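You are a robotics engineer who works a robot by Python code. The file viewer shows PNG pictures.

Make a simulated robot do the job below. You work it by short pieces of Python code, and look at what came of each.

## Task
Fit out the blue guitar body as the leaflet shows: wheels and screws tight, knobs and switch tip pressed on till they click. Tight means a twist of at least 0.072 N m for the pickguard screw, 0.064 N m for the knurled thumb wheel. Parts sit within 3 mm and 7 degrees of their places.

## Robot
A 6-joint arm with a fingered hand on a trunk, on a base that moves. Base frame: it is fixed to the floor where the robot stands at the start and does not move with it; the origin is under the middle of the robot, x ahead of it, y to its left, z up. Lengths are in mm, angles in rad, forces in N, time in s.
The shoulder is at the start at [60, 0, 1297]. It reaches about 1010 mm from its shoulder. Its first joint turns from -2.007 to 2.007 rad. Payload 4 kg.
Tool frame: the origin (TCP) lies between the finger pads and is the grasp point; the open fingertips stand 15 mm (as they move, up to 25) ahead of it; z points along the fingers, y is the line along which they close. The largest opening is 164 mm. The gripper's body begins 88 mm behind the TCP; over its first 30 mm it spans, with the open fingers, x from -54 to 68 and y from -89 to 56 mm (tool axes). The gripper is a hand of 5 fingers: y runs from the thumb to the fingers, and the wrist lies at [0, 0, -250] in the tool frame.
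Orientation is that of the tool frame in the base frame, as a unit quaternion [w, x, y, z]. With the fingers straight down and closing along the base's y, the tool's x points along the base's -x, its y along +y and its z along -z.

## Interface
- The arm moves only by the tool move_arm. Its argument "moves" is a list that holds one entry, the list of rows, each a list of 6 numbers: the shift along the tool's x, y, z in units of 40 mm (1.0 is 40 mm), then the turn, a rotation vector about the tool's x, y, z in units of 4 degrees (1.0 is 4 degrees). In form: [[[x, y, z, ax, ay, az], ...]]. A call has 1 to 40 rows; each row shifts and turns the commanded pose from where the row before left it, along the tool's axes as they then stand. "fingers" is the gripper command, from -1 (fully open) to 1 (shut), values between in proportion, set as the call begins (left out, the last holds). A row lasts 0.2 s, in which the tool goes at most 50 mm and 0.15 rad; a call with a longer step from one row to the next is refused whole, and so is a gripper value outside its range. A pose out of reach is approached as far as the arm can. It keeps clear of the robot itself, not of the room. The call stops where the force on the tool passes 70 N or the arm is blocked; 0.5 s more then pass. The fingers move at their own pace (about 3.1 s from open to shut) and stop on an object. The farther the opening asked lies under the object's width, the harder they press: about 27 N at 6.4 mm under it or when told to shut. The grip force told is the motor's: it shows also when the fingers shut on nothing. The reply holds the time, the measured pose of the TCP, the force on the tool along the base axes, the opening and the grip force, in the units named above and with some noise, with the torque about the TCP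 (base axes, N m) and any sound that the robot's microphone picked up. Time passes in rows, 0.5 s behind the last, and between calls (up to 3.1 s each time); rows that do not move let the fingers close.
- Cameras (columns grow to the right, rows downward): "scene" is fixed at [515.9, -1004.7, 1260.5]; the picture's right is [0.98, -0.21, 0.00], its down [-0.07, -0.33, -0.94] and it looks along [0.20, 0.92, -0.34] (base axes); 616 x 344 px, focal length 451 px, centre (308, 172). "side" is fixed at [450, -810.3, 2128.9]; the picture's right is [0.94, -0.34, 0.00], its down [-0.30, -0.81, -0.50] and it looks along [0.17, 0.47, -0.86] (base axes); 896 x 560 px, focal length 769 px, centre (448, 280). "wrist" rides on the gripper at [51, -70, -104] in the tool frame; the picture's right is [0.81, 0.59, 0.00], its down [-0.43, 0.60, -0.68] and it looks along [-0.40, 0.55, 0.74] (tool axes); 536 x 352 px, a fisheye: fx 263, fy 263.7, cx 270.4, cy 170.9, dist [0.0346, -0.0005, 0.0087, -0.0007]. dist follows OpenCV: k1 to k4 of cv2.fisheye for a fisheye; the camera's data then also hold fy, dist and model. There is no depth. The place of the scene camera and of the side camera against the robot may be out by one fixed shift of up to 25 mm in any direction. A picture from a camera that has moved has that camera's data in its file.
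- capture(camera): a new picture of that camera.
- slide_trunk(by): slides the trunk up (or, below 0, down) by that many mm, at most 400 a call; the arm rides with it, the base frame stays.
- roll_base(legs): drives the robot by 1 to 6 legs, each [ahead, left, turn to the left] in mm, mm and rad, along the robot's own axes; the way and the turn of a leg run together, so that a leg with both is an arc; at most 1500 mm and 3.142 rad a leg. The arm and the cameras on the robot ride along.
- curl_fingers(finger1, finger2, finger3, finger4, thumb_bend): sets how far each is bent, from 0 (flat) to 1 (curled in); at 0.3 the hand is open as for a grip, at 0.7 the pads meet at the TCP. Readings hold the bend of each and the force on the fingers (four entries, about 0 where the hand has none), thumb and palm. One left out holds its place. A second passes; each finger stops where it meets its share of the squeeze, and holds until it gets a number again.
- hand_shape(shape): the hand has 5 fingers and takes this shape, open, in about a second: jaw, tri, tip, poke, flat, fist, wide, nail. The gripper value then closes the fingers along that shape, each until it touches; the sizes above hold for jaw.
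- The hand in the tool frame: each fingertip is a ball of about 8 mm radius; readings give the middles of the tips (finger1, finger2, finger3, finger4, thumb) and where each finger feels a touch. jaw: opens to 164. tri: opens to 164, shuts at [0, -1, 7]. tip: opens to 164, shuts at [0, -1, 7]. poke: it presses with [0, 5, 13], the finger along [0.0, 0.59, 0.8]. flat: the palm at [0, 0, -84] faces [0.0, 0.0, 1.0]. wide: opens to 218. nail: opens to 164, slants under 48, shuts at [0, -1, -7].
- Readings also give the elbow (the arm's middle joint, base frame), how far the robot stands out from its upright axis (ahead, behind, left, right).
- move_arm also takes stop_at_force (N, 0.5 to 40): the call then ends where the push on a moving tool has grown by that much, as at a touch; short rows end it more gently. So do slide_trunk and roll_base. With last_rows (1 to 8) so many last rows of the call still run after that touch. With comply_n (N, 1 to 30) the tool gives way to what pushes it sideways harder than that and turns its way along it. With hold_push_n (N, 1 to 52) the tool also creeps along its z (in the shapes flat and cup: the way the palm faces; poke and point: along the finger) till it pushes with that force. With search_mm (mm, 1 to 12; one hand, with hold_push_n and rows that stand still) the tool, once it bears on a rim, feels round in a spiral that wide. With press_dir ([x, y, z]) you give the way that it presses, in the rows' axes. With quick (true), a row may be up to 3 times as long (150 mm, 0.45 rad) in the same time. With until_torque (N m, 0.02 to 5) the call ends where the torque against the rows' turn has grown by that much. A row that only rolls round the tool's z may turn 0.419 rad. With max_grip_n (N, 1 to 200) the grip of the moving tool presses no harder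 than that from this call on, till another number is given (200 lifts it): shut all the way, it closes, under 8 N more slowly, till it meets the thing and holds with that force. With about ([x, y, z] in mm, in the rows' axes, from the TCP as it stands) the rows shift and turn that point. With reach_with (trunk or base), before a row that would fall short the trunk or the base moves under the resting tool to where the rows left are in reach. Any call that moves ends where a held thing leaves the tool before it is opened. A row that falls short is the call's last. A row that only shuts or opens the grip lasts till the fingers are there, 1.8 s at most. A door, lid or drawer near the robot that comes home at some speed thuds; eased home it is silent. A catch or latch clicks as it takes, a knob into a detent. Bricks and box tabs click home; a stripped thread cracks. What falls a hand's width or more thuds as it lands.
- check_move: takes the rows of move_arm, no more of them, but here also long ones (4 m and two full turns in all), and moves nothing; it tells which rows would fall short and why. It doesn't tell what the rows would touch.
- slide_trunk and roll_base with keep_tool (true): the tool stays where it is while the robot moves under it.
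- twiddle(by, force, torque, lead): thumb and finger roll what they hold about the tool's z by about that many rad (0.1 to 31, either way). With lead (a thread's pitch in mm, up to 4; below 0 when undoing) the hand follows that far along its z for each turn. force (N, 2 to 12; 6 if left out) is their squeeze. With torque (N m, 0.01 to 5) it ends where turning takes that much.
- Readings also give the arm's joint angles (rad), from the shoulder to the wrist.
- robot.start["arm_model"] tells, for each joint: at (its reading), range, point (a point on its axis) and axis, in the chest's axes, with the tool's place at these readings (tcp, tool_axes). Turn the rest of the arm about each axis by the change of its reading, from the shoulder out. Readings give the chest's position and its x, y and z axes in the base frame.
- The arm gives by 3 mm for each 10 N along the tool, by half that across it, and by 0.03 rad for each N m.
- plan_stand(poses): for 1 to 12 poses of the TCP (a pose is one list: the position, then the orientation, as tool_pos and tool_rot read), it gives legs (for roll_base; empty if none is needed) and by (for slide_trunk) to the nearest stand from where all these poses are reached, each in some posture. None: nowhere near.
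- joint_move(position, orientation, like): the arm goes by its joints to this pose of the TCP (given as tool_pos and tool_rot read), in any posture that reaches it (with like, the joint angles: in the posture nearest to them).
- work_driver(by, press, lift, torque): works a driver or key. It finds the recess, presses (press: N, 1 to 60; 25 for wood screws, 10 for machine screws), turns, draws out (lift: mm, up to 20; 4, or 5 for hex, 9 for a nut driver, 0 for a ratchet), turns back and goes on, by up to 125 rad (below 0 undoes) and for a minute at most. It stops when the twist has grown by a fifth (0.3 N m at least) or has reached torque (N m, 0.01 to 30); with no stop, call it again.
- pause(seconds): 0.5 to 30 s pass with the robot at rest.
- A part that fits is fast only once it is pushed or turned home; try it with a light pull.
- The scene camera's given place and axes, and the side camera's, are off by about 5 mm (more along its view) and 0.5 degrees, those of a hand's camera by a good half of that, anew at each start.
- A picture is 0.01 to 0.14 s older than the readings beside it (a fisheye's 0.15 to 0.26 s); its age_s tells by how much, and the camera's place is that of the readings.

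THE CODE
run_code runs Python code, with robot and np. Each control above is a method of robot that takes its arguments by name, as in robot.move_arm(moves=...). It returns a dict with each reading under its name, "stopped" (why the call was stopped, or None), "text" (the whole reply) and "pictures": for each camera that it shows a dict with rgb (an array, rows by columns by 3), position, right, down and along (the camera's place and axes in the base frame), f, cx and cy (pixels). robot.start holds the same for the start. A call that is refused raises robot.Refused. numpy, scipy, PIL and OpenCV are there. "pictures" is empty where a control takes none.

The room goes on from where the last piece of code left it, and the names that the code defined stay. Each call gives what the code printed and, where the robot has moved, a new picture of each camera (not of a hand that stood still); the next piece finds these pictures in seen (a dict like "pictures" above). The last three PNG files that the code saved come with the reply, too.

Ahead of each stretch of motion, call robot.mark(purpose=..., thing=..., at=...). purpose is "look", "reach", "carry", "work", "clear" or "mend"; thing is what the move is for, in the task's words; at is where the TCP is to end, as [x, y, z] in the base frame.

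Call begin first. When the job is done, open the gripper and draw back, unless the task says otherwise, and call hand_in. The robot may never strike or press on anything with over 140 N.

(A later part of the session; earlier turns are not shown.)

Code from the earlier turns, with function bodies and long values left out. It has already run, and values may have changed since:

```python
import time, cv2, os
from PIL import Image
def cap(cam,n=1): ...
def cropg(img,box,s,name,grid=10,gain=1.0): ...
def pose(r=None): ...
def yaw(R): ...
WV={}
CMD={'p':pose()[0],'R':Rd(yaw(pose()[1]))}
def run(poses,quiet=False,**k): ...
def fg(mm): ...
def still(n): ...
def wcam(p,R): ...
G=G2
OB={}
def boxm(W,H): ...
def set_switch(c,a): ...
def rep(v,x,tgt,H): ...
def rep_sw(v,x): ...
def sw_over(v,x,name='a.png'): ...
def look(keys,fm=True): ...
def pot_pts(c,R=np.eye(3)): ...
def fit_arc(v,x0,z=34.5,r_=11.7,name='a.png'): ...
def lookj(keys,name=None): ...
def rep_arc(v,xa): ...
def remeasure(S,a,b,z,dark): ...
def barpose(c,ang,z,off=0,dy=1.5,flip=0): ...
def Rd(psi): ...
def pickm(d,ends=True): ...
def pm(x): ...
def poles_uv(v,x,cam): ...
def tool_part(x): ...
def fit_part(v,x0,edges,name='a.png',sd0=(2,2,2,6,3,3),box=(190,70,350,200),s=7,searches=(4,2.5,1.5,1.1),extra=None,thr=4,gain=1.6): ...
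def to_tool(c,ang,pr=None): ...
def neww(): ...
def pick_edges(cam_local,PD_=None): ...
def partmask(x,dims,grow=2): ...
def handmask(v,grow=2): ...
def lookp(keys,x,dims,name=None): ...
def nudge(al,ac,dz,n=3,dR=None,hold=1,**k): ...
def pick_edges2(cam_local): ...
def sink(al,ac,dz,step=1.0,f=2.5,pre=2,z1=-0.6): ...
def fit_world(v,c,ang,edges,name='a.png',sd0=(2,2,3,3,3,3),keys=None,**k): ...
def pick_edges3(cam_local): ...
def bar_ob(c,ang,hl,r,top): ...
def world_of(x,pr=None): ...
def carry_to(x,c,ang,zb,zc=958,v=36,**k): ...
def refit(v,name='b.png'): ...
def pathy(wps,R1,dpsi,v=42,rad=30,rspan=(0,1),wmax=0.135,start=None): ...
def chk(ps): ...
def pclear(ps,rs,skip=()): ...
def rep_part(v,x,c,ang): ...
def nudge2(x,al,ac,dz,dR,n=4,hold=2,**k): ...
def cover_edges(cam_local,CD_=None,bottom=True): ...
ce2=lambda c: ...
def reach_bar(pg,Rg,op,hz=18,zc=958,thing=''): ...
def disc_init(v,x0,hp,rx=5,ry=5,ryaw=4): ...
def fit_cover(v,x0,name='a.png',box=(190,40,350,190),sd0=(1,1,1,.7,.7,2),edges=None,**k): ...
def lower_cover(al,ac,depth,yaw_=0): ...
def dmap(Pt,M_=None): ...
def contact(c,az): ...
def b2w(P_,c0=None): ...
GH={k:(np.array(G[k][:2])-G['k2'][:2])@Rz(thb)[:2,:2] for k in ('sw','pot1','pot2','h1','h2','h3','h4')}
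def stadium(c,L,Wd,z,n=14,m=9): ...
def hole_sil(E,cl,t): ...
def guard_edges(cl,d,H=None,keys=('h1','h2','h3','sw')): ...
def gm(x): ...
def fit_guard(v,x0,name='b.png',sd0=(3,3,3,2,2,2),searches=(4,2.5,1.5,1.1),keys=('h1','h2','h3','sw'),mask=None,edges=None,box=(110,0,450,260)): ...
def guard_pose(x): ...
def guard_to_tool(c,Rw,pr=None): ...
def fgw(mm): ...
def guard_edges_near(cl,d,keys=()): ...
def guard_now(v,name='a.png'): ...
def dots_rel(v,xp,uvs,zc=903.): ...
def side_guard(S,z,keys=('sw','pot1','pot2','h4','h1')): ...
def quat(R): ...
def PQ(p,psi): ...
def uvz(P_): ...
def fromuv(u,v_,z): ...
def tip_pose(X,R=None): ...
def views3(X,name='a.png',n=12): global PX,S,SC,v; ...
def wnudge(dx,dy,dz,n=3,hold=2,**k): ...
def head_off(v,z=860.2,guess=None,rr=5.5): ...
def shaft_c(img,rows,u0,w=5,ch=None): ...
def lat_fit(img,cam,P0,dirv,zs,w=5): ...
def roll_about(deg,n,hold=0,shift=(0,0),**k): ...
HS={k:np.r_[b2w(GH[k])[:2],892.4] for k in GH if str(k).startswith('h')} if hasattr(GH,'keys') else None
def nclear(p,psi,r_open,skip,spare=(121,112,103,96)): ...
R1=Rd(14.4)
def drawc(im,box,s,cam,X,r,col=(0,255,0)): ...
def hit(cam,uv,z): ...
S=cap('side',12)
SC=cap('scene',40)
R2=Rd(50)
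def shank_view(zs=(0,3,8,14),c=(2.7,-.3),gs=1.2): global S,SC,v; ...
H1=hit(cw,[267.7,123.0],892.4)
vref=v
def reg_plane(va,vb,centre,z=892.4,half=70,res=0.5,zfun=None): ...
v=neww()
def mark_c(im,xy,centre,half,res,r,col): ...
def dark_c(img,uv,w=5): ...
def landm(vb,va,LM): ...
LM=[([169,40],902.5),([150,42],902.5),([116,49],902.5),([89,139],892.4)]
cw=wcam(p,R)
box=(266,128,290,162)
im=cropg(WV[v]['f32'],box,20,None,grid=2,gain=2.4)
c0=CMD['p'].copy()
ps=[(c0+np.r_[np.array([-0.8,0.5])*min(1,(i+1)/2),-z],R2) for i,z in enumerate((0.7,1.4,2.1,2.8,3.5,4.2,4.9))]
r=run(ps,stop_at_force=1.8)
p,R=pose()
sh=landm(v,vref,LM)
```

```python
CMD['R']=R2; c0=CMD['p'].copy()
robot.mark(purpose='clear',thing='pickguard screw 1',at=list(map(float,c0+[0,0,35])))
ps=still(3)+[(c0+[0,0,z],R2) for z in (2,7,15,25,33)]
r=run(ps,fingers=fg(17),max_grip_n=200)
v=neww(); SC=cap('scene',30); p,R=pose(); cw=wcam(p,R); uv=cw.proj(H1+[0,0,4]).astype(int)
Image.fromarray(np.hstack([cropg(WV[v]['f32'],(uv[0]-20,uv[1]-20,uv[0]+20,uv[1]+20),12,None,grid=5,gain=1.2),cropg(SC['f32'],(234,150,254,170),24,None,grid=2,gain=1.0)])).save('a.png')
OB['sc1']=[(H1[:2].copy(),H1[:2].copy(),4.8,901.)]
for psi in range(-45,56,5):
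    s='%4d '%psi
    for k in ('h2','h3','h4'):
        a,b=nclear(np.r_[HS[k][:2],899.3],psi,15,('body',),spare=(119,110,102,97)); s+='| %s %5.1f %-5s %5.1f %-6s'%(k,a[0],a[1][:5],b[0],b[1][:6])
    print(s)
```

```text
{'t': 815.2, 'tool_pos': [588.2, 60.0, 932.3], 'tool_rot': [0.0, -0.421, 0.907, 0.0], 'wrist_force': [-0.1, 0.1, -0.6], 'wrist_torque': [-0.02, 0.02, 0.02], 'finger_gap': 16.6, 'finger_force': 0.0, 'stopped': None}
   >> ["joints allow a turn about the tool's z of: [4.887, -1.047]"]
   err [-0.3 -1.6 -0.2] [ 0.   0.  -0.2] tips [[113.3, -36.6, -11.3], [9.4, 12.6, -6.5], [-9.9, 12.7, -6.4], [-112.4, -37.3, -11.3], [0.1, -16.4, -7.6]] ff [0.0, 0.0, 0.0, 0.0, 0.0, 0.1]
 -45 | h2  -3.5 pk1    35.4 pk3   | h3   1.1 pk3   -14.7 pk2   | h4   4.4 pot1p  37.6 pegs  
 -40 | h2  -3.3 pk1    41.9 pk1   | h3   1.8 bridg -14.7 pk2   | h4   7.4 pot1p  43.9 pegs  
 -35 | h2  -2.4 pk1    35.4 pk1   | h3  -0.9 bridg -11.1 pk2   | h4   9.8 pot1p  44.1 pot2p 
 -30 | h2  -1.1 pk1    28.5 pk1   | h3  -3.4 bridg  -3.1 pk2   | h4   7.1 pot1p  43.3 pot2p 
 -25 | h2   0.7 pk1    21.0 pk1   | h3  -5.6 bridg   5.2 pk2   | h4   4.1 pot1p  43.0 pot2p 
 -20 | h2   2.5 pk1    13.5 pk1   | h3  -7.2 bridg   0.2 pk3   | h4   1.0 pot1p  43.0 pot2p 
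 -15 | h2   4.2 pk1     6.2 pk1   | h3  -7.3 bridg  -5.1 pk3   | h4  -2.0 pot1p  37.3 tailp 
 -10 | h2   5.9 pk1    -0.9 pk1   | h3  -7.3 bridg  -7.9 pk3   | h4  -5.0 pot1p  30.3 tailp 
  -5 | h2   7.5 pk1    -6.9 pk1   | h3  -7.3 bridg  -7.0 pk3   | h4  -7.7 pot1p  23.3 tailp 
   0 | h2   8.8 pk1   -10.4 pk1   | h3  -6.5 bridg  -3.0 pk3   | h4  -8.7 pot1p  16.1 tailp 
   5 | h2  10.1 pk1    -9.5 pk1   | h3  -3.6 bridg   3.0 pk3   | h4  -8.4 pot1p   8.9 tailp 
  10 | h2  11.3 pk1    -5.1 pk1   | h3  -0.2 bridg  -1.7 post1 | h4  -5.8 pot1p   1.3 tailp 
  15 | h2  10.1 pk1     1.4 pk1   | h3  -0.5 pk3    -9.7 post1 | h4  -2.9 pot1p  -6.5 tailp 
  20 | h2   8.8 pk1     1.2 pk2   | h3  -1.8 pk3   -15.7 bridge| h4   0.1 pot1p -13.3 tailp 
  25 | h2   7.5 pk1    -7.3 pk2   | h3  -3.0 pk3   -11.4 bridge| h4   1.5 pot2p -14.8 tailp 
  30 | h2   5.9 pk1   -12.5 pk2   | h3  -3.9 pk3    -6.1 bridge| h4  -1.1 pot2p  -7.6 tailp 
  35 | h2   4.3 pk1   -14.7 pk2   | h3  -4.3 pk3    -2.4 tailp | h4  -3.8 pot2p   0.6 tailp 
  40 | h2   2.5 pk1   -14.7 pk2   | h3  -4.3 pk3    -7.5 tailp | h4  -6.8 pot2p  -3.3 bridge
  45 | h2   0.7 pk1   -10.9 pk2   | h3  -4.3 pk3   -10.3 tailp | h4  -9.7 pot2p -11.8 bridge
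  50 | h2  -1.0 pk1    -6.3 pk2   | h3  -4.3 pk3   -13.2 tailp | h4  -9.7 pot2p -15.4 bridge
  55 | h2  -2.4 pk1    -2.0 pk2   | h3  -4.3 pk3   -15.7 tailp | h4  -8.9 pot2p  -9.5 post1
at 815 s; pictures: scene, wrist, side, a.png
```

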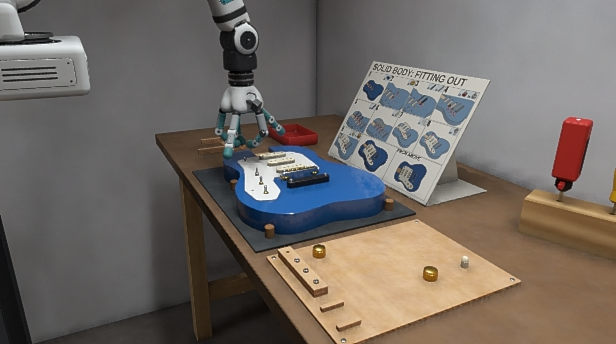

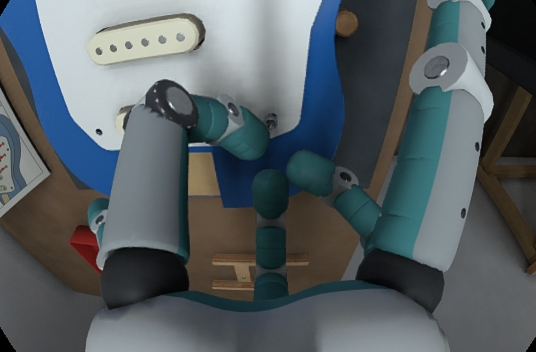

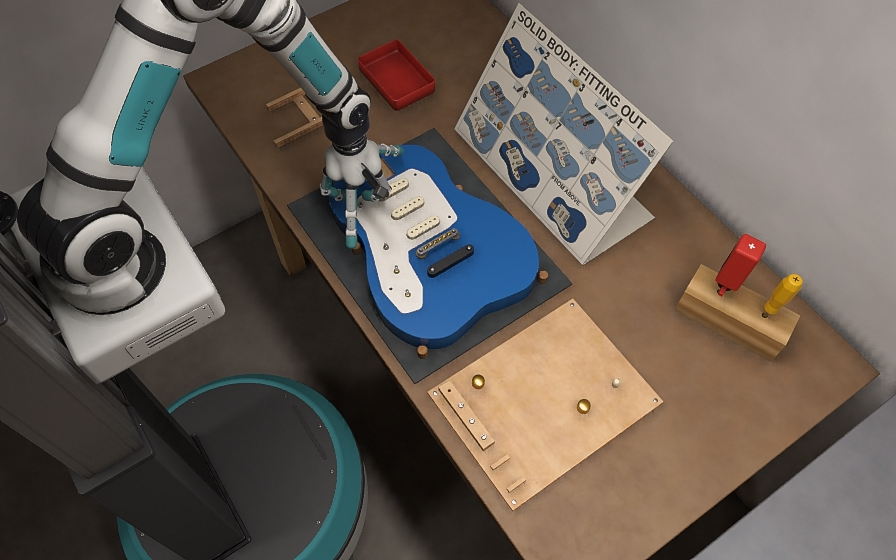

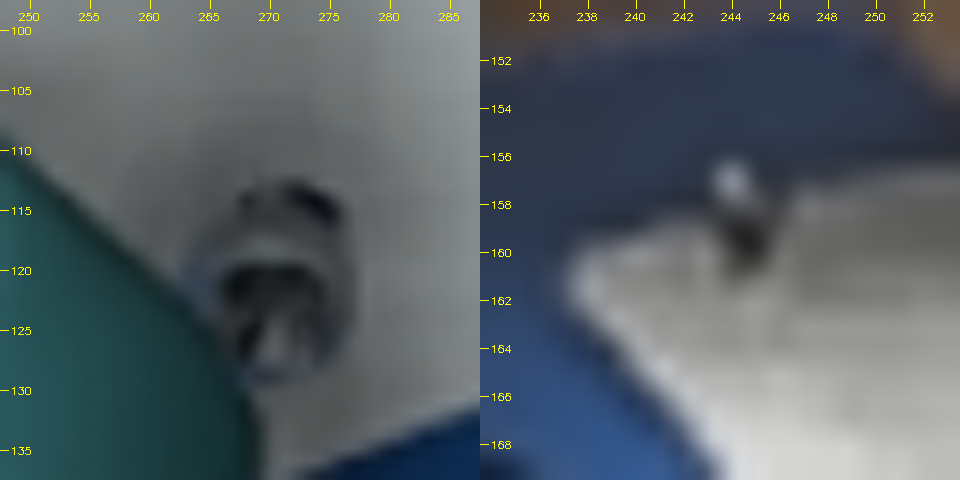

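```python
tgt=np.array([633.8,-376.0,868.0])
robot.mark(purpose='reach',thing='pickguard screw 2',at=[633.8,-376.0,859.5])
ps=pathy([[615,-200,945],[633,-365,915],tgt],R1,14.4-50,v=45,rad=35)
print(len(ps),min(nclear(q[0],yaw(q[1]),17,('strip',)) for q in ps))
r=run(ps+[ps[-1]])
def head_view(Xg,z=861.4,c=(0,-0.8)):
    global v,p,R,cw
    v=neww(); p,R=pose(); cw=wcam(p,R); uv=cw.proj(np.r_[Xg[:2],z]).astype(int); box=(uv[0]-20,uv[1]-20,uv[0]+20,uv[1]+20)
    im=cropg(WV[v]['f32'],box,20,None,grid=2,gain=2.2); C=(p+R@[c[0],c[1],0])[:2]
    drawc(im,box,20,cw,np.r_[C,z],3.8); drawc(im,box,20,cw,np.r_[C,z-3.1],4.7,(255,0,0)); Image.fromarray(im).save('a.png'); print('centre px',cw.proj(np.r_[C,z]))
head_view(tgt)
```

```text
13 ((16.8, 'knobN'), (41.2, 'knobN'))
{'t': 818.7, 'tool_pos': [632.7, -375.0, 868.3], 'tool_rot': [-0.001, -0.123, 0.992, 0.001], 'wrist_force': [0.2, 0.1, -0.6], 'wrist_torque': [-0.02, -0.01, -0.01], 'finger_gap': 16.6, 'finger_force': 0.0, 'stopped': None}
   >> ["joints allow a turn about the tool's z of: [5.236, -0.698]"]
   err [-1.1  1.   0.3] [ 0.1   0.13 -0.26] tips [[113.3, -36.6, -11.3], [9.4, 12.6, -6.5], [-9.9, 12.7, -6.4], [-112.4, -37.3, -11.3], [0.1, -16.4, -7.6]] ff [0.0, 0.0, 0.1, 0.0, 0.0, 0.0]
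centre px [269.71 145.3 ]
at 819 s; pictures: scene, wrist, side, a.png
```

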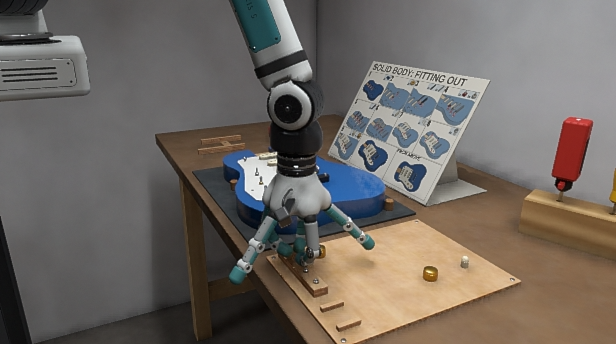

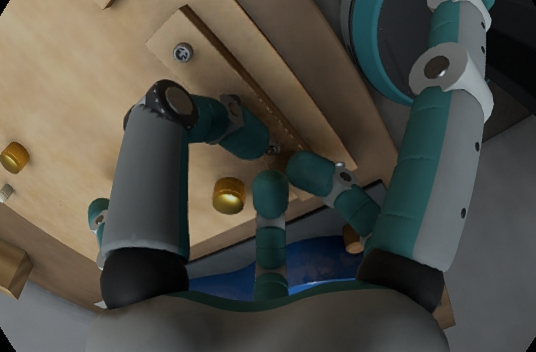

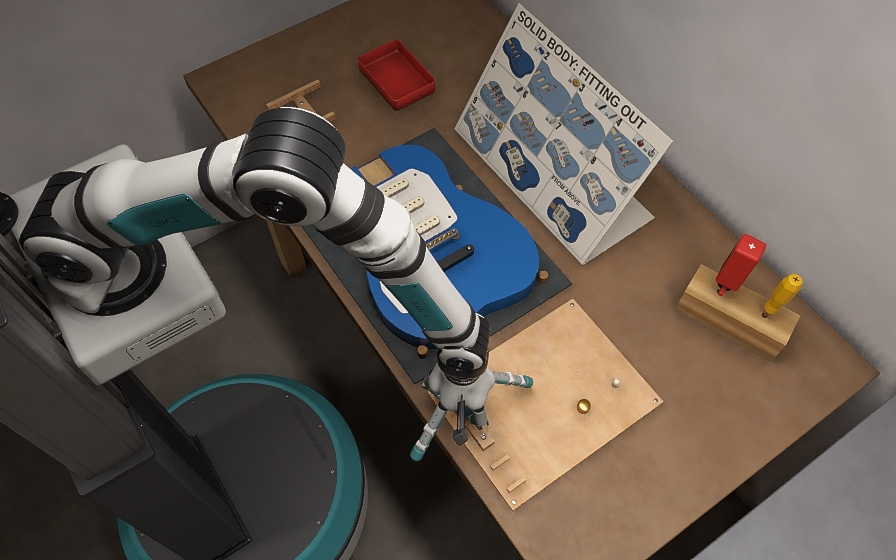

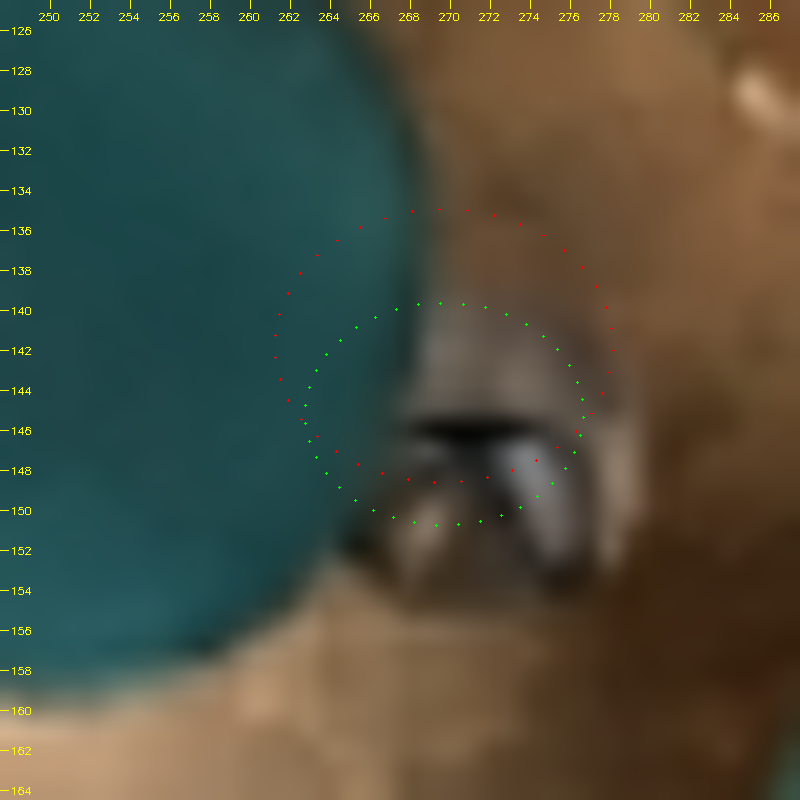

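```python
def to_strip(uv,zh=862.5,radial=-0.8):
    X=hit(cw,uv,zh); want=X[:2]-(R@np.array([0,-0.8,0]))[:2]; rad_=(p[:2]-np.array([197,-140.])); rad_/=np.linalg.norm(rad_)
    dl=want-p[:2]+0.5*(p-CMD['p'])[:2]+radial*rad_; print('head',X,'dl',dl)
    c0=CMD['p'].copy(); dz=c0[2]-861.0
    ps=[(c0+np.r_[dl*min(1,(i+1)/2),-dz*f],CMD['R']) for i,f in enumerate((.3,.6,.85,1))]
    run(ps,quiet=True); r=run(still(3),hold_push_n=3); print(r.get('touch')); head_view(X,z=pose()[0][2]+2.8); return X
X2=to_strip([271.3,149.8])
```

```text
head [ 632.94 -373.36  862.5 ] dl [-1.21  3.3 ]
{'t': 820.7, 'tool_pos': [630.9, -371.6, 861.3], 'tool_rot': [-0.001, -0.123, 0.992, 0.002], 'wrist_force': [-0.7, 0.6, 2.3], 'wrist_torque': [-0.01, 0.01, -0.04], 'finger_gap': 17.5, 'finger_force': 0.0, 'stopped': None}
   >> ['mean force: [0.2, 0.22, 2.62]', 'touch: [-, [9.9, 13.8, -0.2], [-9.9, 12.6, 0.1], -, [0.3, -15.6, -0.6]]', "joints allow a turn about the tool's z of: [5.236, -0.698]"]
   err [0. 0. 0.] [ 0.21  0.14 -0.26] tips [[113.3, -36.6, -11.3], [8.3, 12.6, -7.4], [-10.5, 13.1, -8.1], [-112.4, -37.3, -11.3], [0.1, -16.4, -7.6]] ff [0.0, 1.1, 0.8, 0.0, 0.7, 0.1]
[None, [9.9, 13.8, -0.2], [-9.9, 12.6, 0.1], None, [0.3, -15.6, -0.6]]
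centre px [269.75 156.61]
at 821 s; pictures: scene, wrist, side, a.png
```

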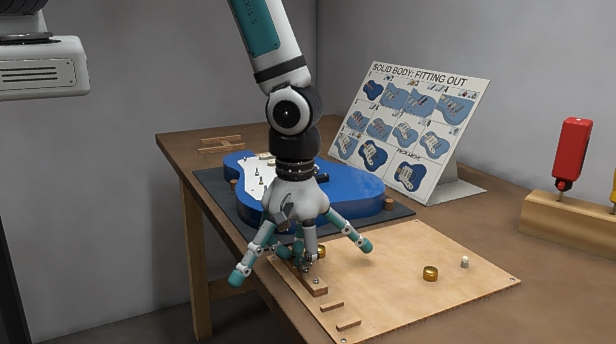

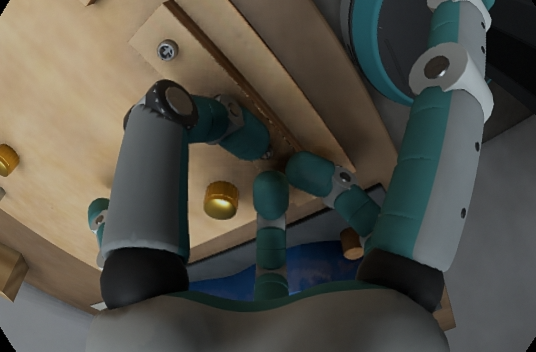

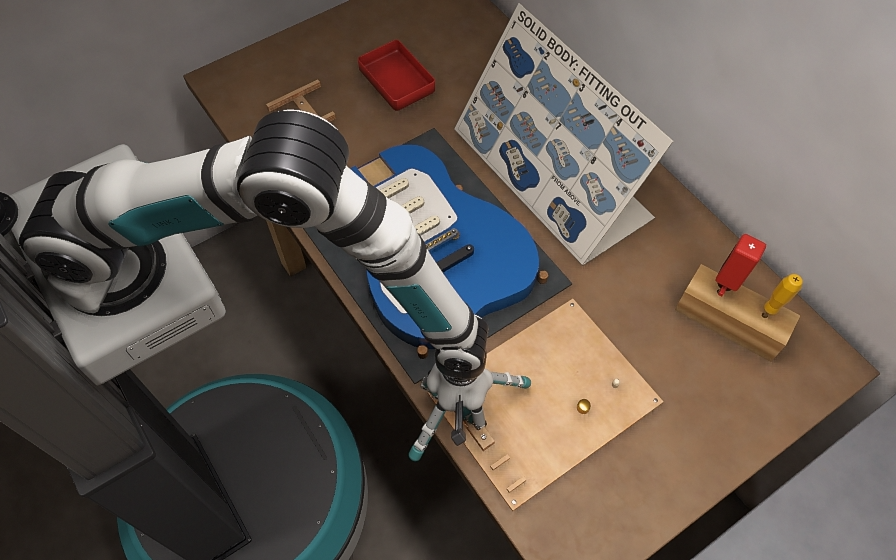

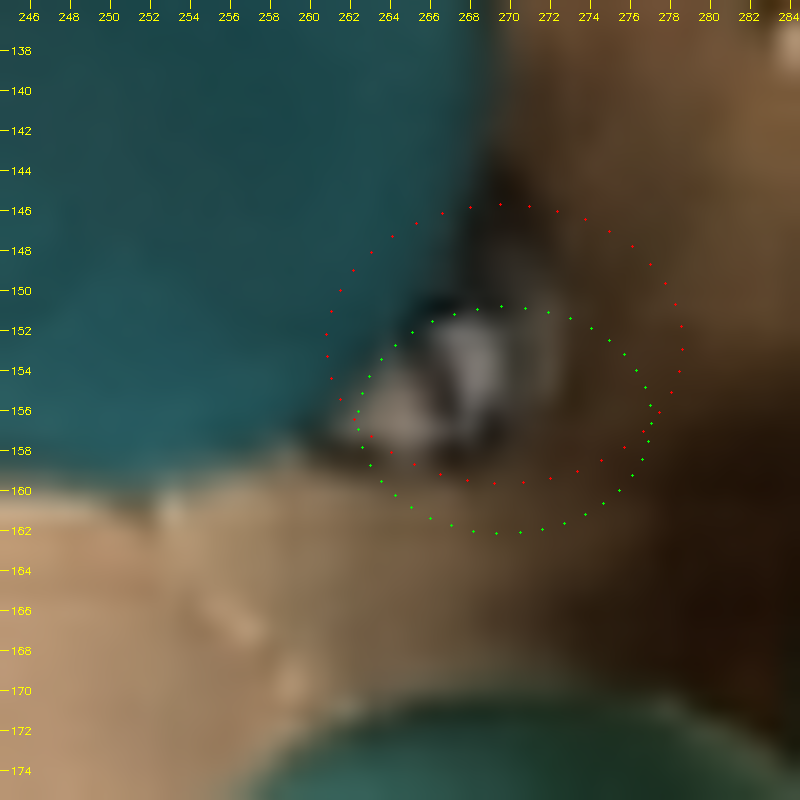

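```python
def recentre(uv,gain=0.9):
    X=hit(cw,uv,p[2]+2.8); dl=(X[:2]-(p+R@np.array([0,-0.8,0]))[:2])*gain; print('dl',dl)
    c0=CMD['p'].copy()
    r=run([(c0+np.r_[dl*f,0],CMD['R']) for f in (.5,1,1)],hold_push_n=2.5); print(r.get('touch')); head_view(X,z=pose()[0][2]+2.8)
recentre([264.8,153.7])
```

```text
dl [ 1.46 -2.48]
{'t': 821.6, 'tool_pos': [633.8, -372.8, 861.0], 'tool_rot': [-0.002, -0.123, 0.992, 0.002], 'wrist_force': [-0.2, 1.4, 3.3], 'wrist_torque': [0.0, 0.01, -0.03], 'finger_gap': 17.5, 'finger_force': 0.0, 'stopped': None}
   >> ['touch: [-, [10.3, 13.8, 0.2], [-9.3, 14.3, 0.0], -, [-0.1, -15.4, 0.2]]', "joints allow a turn about the tool's z of: [5.236, -0.698]"]
   err [0. 0. 0.] [ 0.2   0.26 -0.26] tips [[113.3, -36.6, -11.3], [9.4, 13.0, -7.1], [-9.1, 14.1, -7.2], [-112.4, -37.3, -11.3], [0.1, -16.4, -7.6]] ff [0.0, 1.6, 1.3, 0.0, 1.0, 0.0]
[None, [10.3, 13.8, 0.2], [-9.3, 14.3, 0.0], None, [-0.1, -15.4, 0.2]]
centre px [269.76 156.61]
at 822 s; pictures: scene, wrist, side, a.png
```

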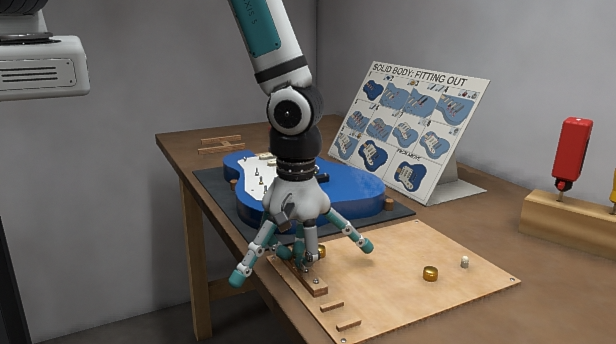

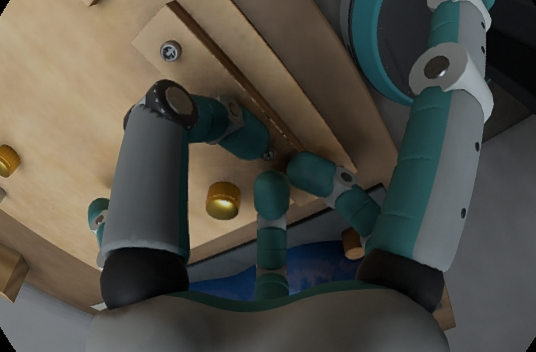

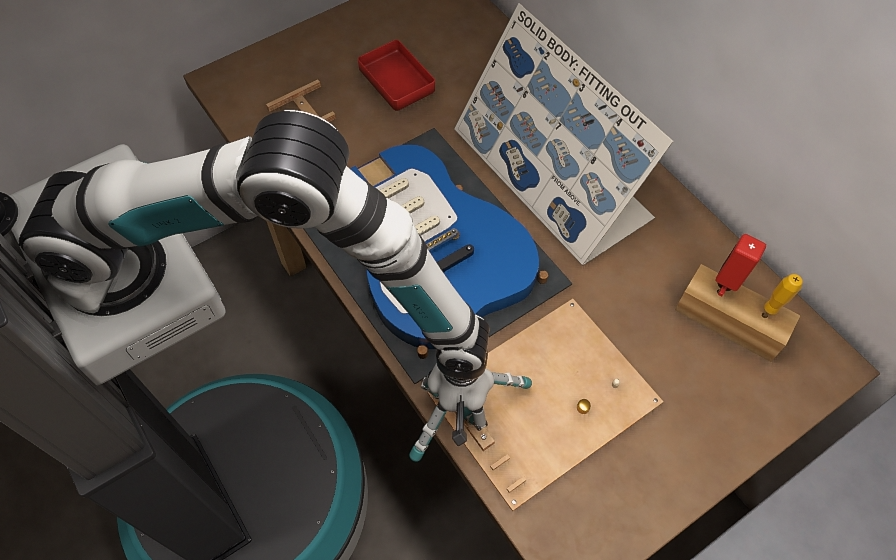

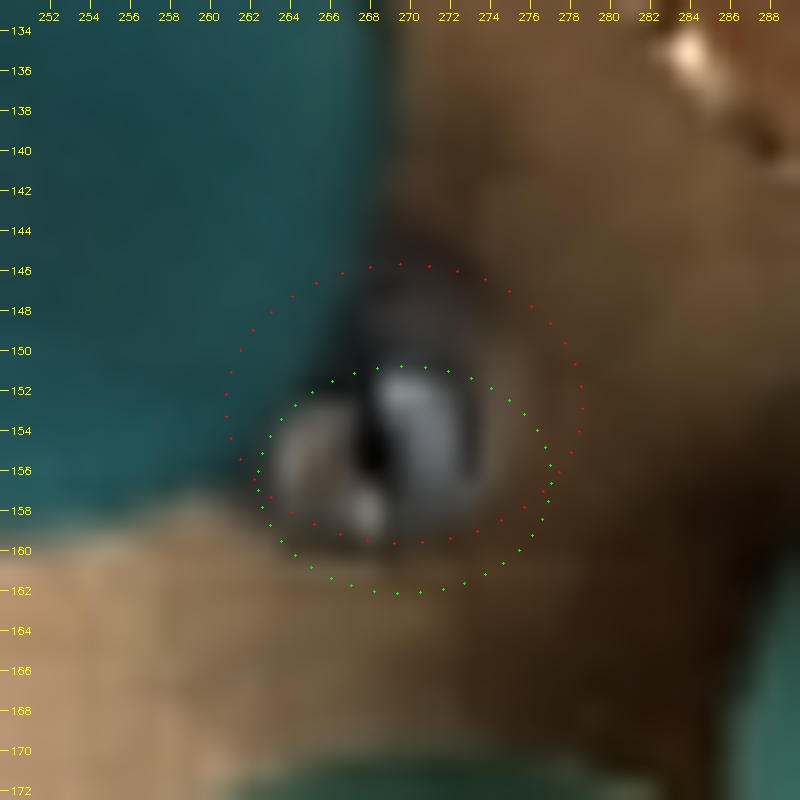

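```python
r=run(still(5),fingers=1,max_grip_n=5,hold_push_n=3); print(r.get('touch'))
c0=CMD['p'].copy()
robot.mark(purpose='carry',thing='pickguard screw 2',at=list(map(float,HS['h2']+[0,0,7])))
ps=[(c0+np.array([0,0,z]),R1) for z in (2,6,13,21,30,39,46)]
r=run(ps); print(r.get('touch'))
shank_view(c=(0,-.8))
```

```text
{'t': 823.1, 'tool_pos': [632.6, -373.6, 861.4], 'tool_rot': [-0.001, -0.123, 0.992, 0.001], 'wrist_force': [0.9, -0.6, 1.6], 'wrist_torque': [0.04, 0.01, 0.0], 'finger_gap': 5.2, 'finger_force': 4.9, 'stopped': None}
   >> ['mean force: [-0.17, 0.53, 3.72]', 'touch: [-, -, -, -, [0.7, -5.8, -1.6]]', "joints allow a turn about the tool's z of: [5.236, -0.698]"]
   err [0. 0. 0.] [ 0.1   0.13 -0.26] tips [[102.2, -33.0, -2.1], [7.8, 6.3, -8.3], [-6.7, 6.0, -8.4], [-105.8, -33.5, -5.5], [0.1, -11.3, -8.3]] ff [0.1, 0.0, 0.0, 0.0, 4.4, 0.0]
[None, None, None, None, [0.7, -5.8, -1.6]]
{'t': 825.0, 'tool_pos': [632.2, -376.1, 907.0], 'tool_rot': [-0.001, -0.123, 0.992, 0.001], 'wrist_force': [0.4, -0.5, -0.9], 'wrist_torque': [0.0, 0.05, 0.03], 'finger_gap': 4.4, 'finger_force': 5.1, 'stopped': None}
   >> ['touch: [-, -, -, -, [0.7, -6.2, 0.0]]', "joints allow a turn about the tool's z of: [5.236, -0.698]"]
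   err [-0.4 -2.5 -0.4] [ 0.1   0.13 -0.26] tips [[102.1, -33.3, -0.9], [7.8, 6.3, -8.3], [-6.7, 6.0, -8.4], [-93.7, -30.6, 3.3], [0.1, -11.3, -8.3]] ff [0.1, 0.0, 0.1, 0.1, 2.7, 0.1]
[None, None, None, None, [0.7, -6.2, 0.0]]
[295.76 243.05] [460.45 399.04] [269.76 137.77]
at 825 s; pictures: scene, wrist, side, a.png
```

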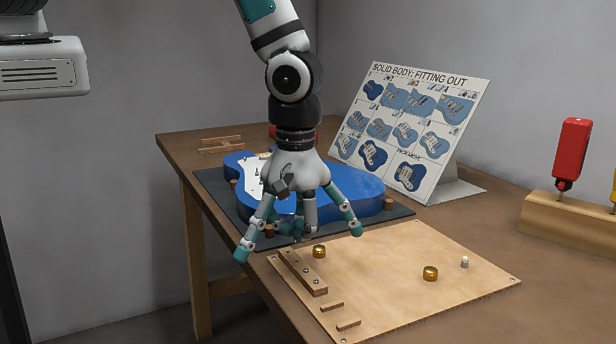

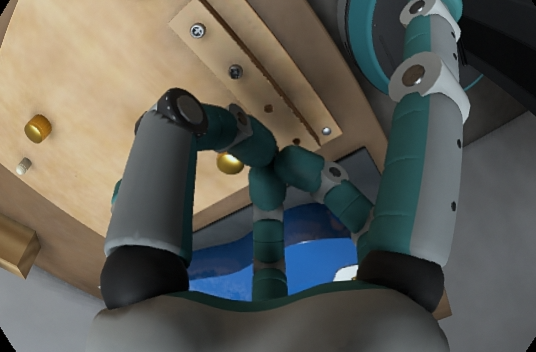

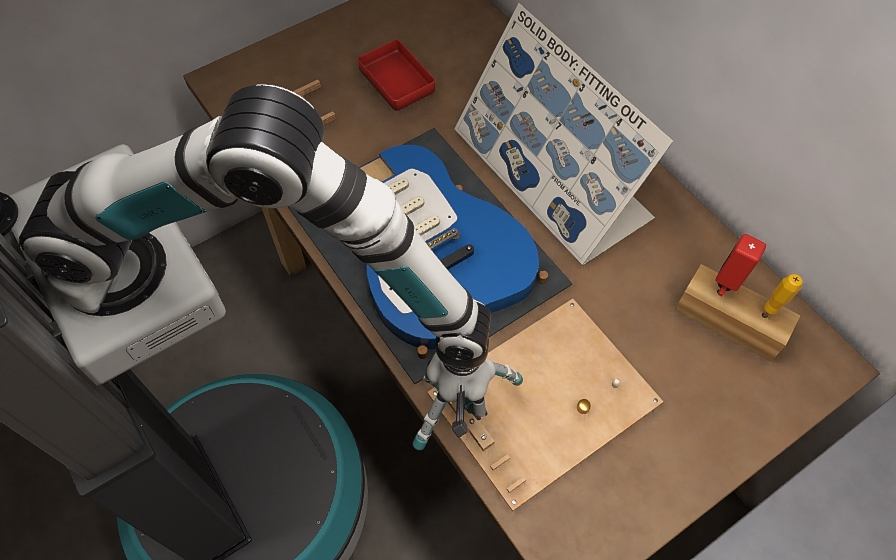

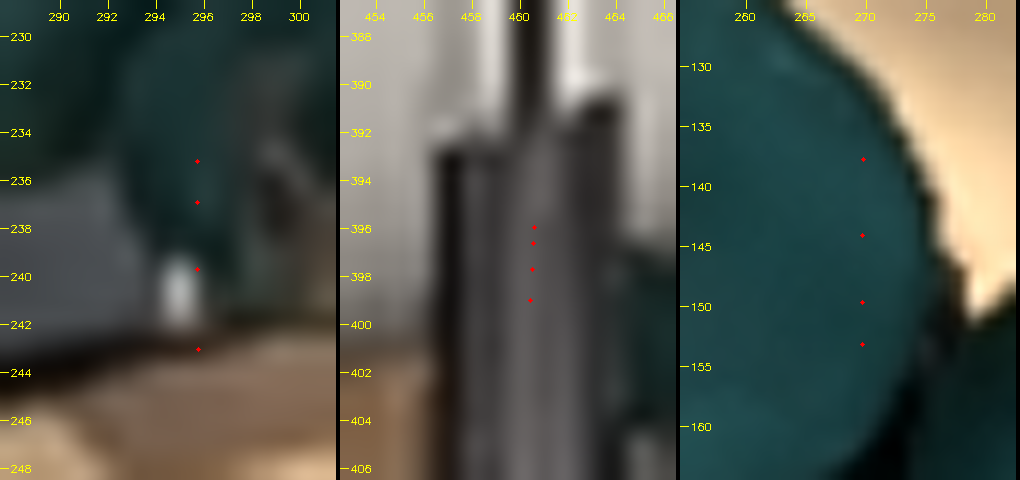

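```python
ST=np.array([0.3,-1.1,13.3]); R2=Rd(-17)
tgt=np.r_[HS['h2'][:2]+[0,0.8],892.4+15]-R2@ST
ps=pathy([[640,-330,945],[700,0,948],tgt+[-3,-20,16],tgt],R2,-17-14.4,v=45)
print(len(ps),min(nclear(q[0],yaw(q[1]),10,('strip',),spare=(103,95))[1] for q in ps))
r=run(ps+[ps[-1]]); print(r.get('touch'))
def hole_view(Hg):
    global v,p,R,cw
    p,R=pose(); v=neww(); cw=wcam(p,R)
    uv=cw.proj(np.r_[Hg[:2],892.4]).astype(int); box=(uv[0]-18,uv[1]-14,uv[0]+18,uv[1]+36)
    im=cropg(WV[v]['f32'],box,16,None,grid=2,gain=1.6); drawc(im,box,16,cw,np.r_[Hg[:2],892.4],3); drawc(im,box,16,cw,np.r_[(p+R@ST)[:2],892.4],2,(255,0,0))
    Image.fromarray(im).save('a.png'); Image.fromarray(np.clip(WV[v]['f32']*1.2,0,255).astype(np.uint8)).resize((1072,704),Image.BICUBIC).save('b.png')
    print('hole px',cw.proj(np.r_[Hg[:2],892.4]),'tip',p+R@ST)
hole_view(HS['h2'])
```

```text
14 (13.8, 'pk1')
{'t': 828.8, 'tool_pos': [717.2, 98.1, 919.0], 'tool_rot': [0.0, 0.15, 0.989, 0.001], 'wrist_force': [0.1, 0.1, 0.1], 'wrist_torque': [-0.04, -0.02, -0.02], 'finger_gap': 4.4, 'finger_force': 5.1, 'stopped': None}
   >> ['touch: [-, -, [-0.6, 3.9, -4.0], -, [0.6, -6.1, -0.8]]', "joints allow a turn about the tool's z of: [3.84, -2.094]"]
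   err [ 0.83 -0.62 -1.7 ] [ 0.11 -0.02 -0.25] tips [[102.1, -33.3, -0.9], [7.8, 6.3, -8.3], [-6.7, 6.0, -8.4], [-93.7, -30.6, 3.3], [0.1, -11.3, -8.3]] ff [0.0, 0.0, 4.1, 0.0, 2.6, 0.0]
[None, None, [-0.6, 3.9, -4.0], None, [0.6, -6.1, -0.8]]
hole px [270.4  124.03] tip [716.59  97.16 905.7 ]
at 829 s; pictures: scene, wrist, side, a.png, b.png
```

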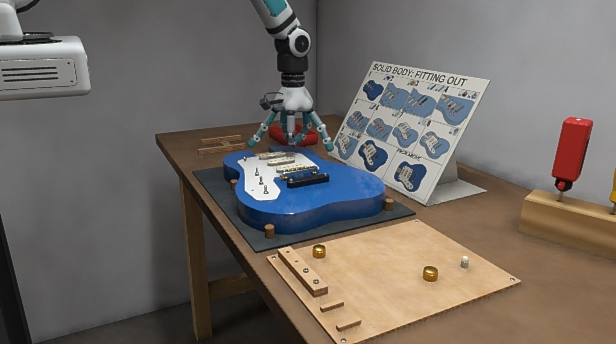

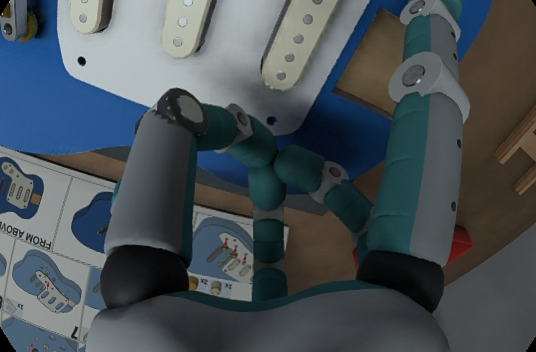

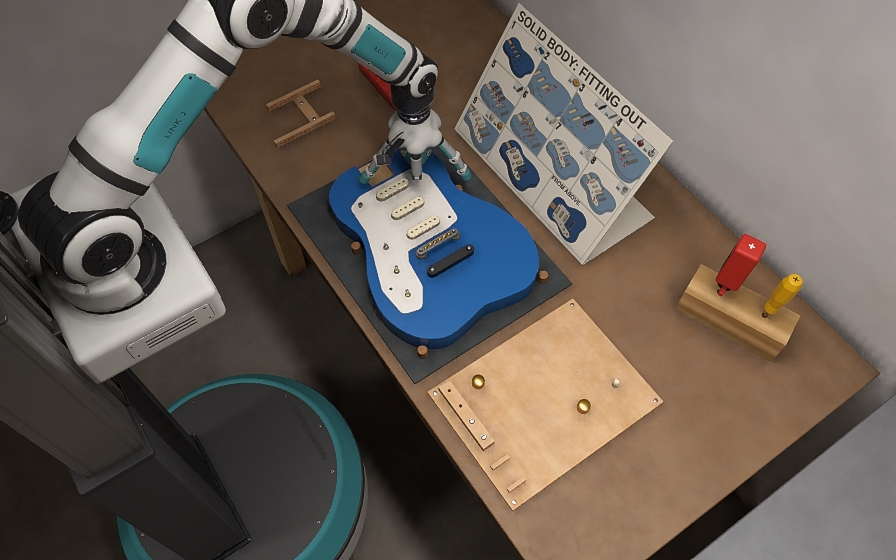

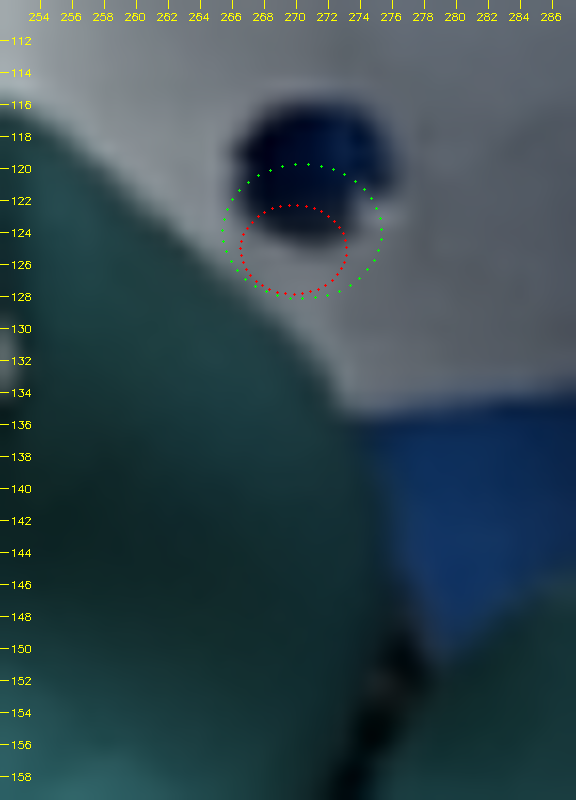

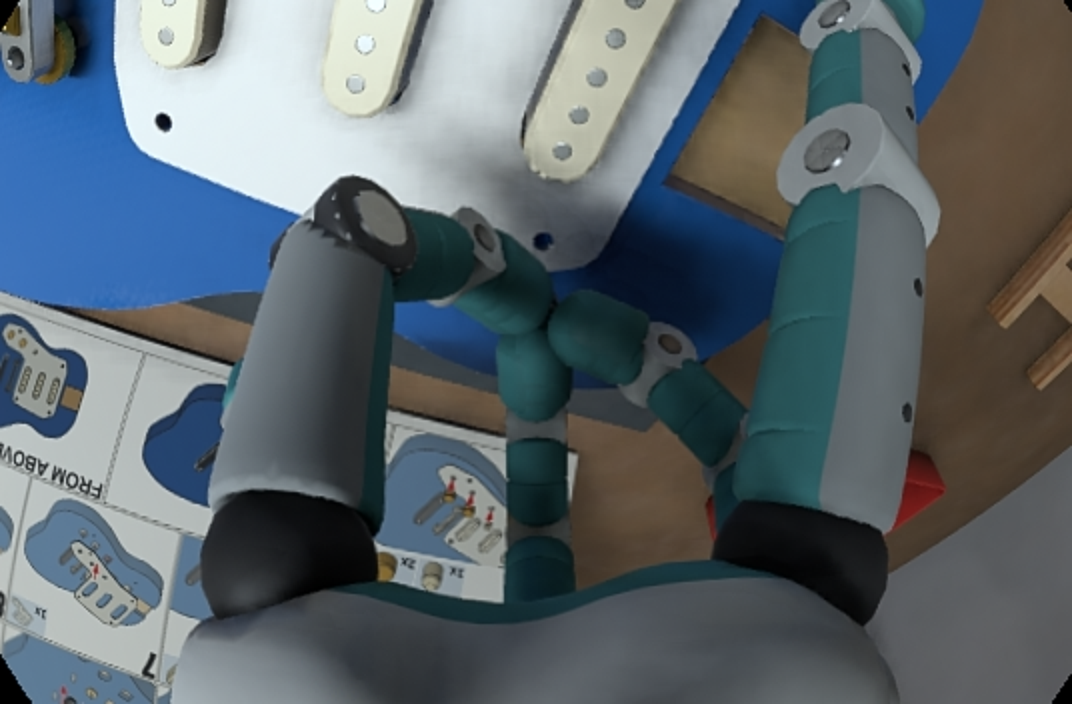

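```python
vref=v; G2=hit(cw,[271.2,120.2],892.4); print(G2, GH, [k for k in G])
c_=[]
for k,q in WV.items():
    if int(k[1:])>145: continue
    c=wcam(*q['pose']); X=HS['h2']-[0,0,2.3]; uv=c.proj(X); d=np.linalg.norm(X-c.c)
    if 30<uv[0]<500 and 30<uv[1]<260 and not (95<uv[0]<195 and uv[1]>80) and not (uv[0]>350 and uv[1]>60) and d<260: c_.append((d,k))
c_.sort(); print(c_[:12])
def orth(k,centre,z,half,res):
    xs=np.arange(-half,half,res); X,Y=np.meshgrid(centre[0]+xs,centre[1]-xs); Pw=np.stack([X,Y,np.full_like(X,z)],-1).reshape(-1,3)
    uv=wcam(*WV[k]['pose']).proj(Pw).reshape(*X.shape,2).astype(np.float32)
    return np.clip(cv2.remap(WV[k]['f32'],uv[...,0],uv[...,1],cv2.INTER_CUBIC)*1.4,0,255).astype(np.uint8)
o=[]
for k in [v]+[k for d,k in c_[:5]]:
    im=orth(k,[690,105],890.1,45,0.25).copy(); cv2.putText(im,k,(5,15),0,.5,(0,255,0),1); o.append(im)
while len(o)<6: o.append(o[0]*0)
Image.fromarray(np.vstack([np.hstack(o[:3]),np.hstack(o[3:6])])).save('a.png')
```

```text
[713.3   95.73 892.4 ] {'sw': array([-81.46, -50.33]), 'pot1': array([ -93.62, -105.03]), 'pot2': array([-103.31, -157.47]), 'h1': array([-71.95,  57.93]), 'h2': array([58.95, 61.85]), 'h3': array([ 55.69, -61.2 ]), 'h4': array([-122.7 , -129.68])} ['th', 'z', 'sw', 'k1', 'k2', 'k3', 'pot1', 'pot2', 'h1', 'h2', 'h3', 'h4']
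[(np.float64(141.69480030470095), 'w141'), (np.float64(142.5981865509206), 'w140'), (np.float64(149.9803161355731), 'w120'), (np.float64(158.0427046417988), 'w139'), (np.float64(211.8214519144404), 'w115'), (np.float64(211.97772208921123), 'w116'), (np.float64(212.97533661221468), 'w114'), (np.float64(213.06958640394157), 'w113'), (np.float64(216.31443007015724), 'w112'), (np.float64(217.00017616626727), 'w111'), (np.float64(217.3132989873127), 'w110'), (np.float64(220.90505456215325), 'w109')]
at 829 s; pictures: a.png
```

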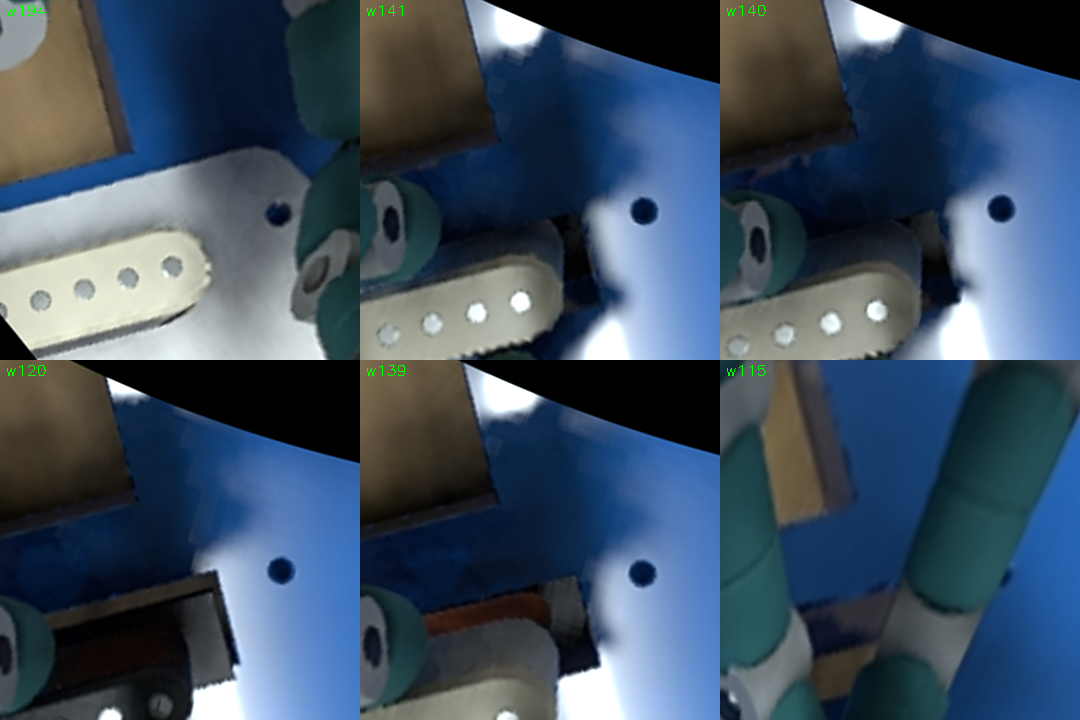

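```python
def dark_c(img,uv,w=6):
    x0,y0=int(uv[0])-w,int(uv[1])-w; g=img[y0:y0+2*w+1,x0:x0+2*w+1]
    yy,xx=np.mgrid[:2*w+1,:2*w+1]; rr=np.hypot(xx-w,yy-w); bg=np.median(g[(rr>w-1)&(rr<w+.6)],0)
    m=np.linalg.norm(g-bg,axis=2)*(rr<w+.3); m=np.clip(m-0.3*m.max(),0,0.35*m.max())
    return np.array([x0+(m*xx).sum()/m.sum(),y0+(m*yy).sum()/m.sum()])
def landm(vb,va,LM):
    cA=wcam(*WV[va]['pose']); cB=wcam(*WV[vb]['pose']); o=[]
    for ua,z in LM:
        a=dark_c(WV[va]['f32'],np.round(ua),7); X=hit(cA,a,z); b=cB.proj(X)
        if not (9<b[0]<526 and 9<b[1]<340): continue
        for it in range(3): b=dark_c(WV[vb]['f32'],np.round(b),7)
        o.append((X-hit(cB,b,z))[:2])
    return np.median(o,0),np.std(o,0)
LM=[([281,75.5],902.5),([289.5,57.5],902.5),([178,42],902.5),([81.5,61],892.4)]
P2=np.array([714.6,94.0]); aim=np.array([713.8,95.1])
def go_tip(aim,ztip,sh=np.zeros(2),n=None,lagk=0.5,**k):
    global p,R,v
    T_=p+R@ST; dl=aim-(T_[:2]+sh)+lagk*(p[:2]+sh*0-CMD['p'][:2]); dz=ztip+ST[2]-CMD['p'][2]; c0=CMD['p'].copy()
    n=n or max(3,int(abs(dz)/2.5)+1); print('dl',dl,'dz %.1f'%dz)
    ps=[(c0+np.r_[dl*min(1,(i+1)/2),dz*(i+1)/n],R2) for i in range(n)]
    r=run(ps,**k); print(r.get('touch')); p,R=pose(); v=neww(); s_,sd=landm(v,vref,LM); T_=p+R@ST
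    print('shift',s_,sd,'true tip',T_[:2]+s_,T_[2],'tip-aim',T_[:2]+s_-aim,'lag',p-CMD['p']); return s_
sh=go_tip(aim,894.9)
```

```text
dl [-2.38 -2.38] dz -12.5
{'t': 830.3, 'tool_pos': [717.2, 96.8, 907.8], 'tool_rot': [0.0, 0.15, 0.989, 0.001], 'wrist_force': [0.9, -0.7, -0.6], 'wrist_torque': [0.04, 0.01, 0.03], 'finger_gap': 4.4, 'finger_force': 5.3, 'stopped': None}
   >> ['touch: [-, -, -, -, [0.7, -6.1, -0.2]]', "joints allow a turn about the tool's z of: [3.84, -2.094]"]
   err [ 3.21  0.45 -0.4 ] [ 0.11 -0.02 -0.25] tips [[102.1, -33.3, -0.9], [7.8, 6.3, -8.3], [-6.7, 6.0, -8.4], [-93.7, -30.6, 3.3], [0.1, -11.3, -8.3]] ff [0.1, 0.1, 0.1, 0.0, 2.5, 0.0]
[None, None, None, None, [0.7, -6.1, -0.2]]
shift [-1.35 -3.57] [0.28 0.17] true tip [715.24  92.29] 894.4979420800262 tip-aim [ 1.44 -2.81] lag [ 3.21  0.45 -0.4 ]
at 830 s; pictures: scene, wrist, side
```

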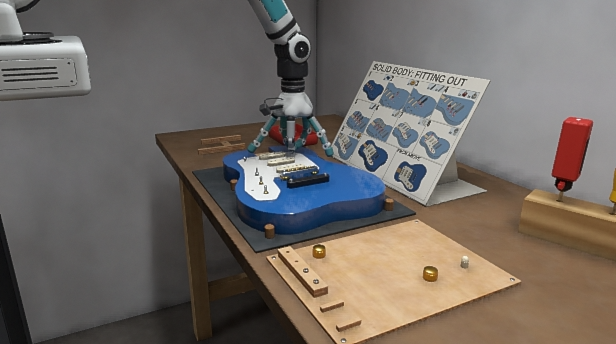

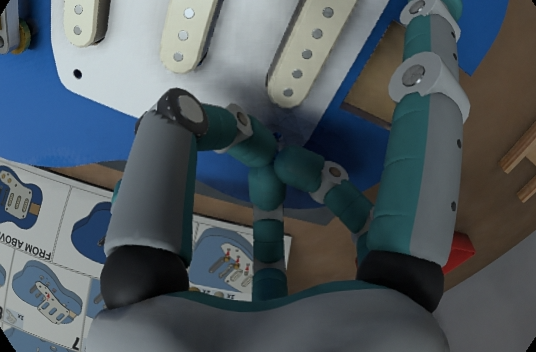

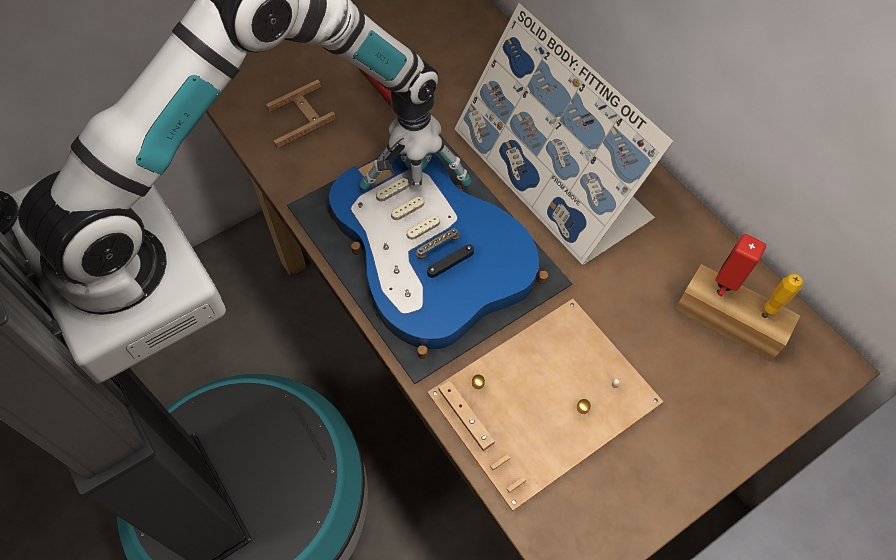

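```python
sh=go_tip(aim,894.3,sh,n=3,lagk=0)
def tip_view(Hc,sh):
    cw=wcam(p,R); box=(260,122,290,162); im=cropg(WV[v]['f32'],box,18,None,grid=2,gain=2.6); drawc(im,box,18,cw,np.r_[Hc[:2]-sh,892.4],3); drawc(im,box,18,cw,p+R@ST,2.1,(255,0,0))
    Image.fromarray(im).save('a.png')
tip_view(G2,sh)
```

```text
dl [-1.44  2.81] dz -0.6
{'t': 831.0, 'tool_pos': [714.1, 98.1, 907.8], 'tool_rot': [0.0, 0.15, 0.989, 0.001], 'wrist_force': [-0.3, -0.2, 0.0], 'wrist_torque': [0.02, 0.0, 0.0], 'finger_gap': 4.4, 'finger_force': 5.4, 'stopped': None}
   >> ['touch: [-, -, -, -, [0.6, -6.4, 0.1]]', "joints allow a turn about the tool's z of: [3.84, -2.094]"]
   err [ 1.55 -1.05  0.2 ] [ 0.11 -0.02 -0.25] tips [[102.1, -33.3, -0.9], [7.8, 6.3, -8.3], [-6.7, 6.0, -8.4], [-93.7, -30.6, 3.3], [0.1, -11.3, -8.3]] ff [0.0, 0.0, 0.0, 0.0, 2.5, 0.1]
[None, None, None, None, [0.6, -6.4, 0.1]]
shift [ 0.94 -3.37] [0.37 0.38] true tip [714.43  93.79] 894.4979420800262 tip-aim [ 0.63 -1.31] lag [ 1.55 -1.05  0.2 ]
at 831 s; pictures: scene, wrist, side, a.png
```

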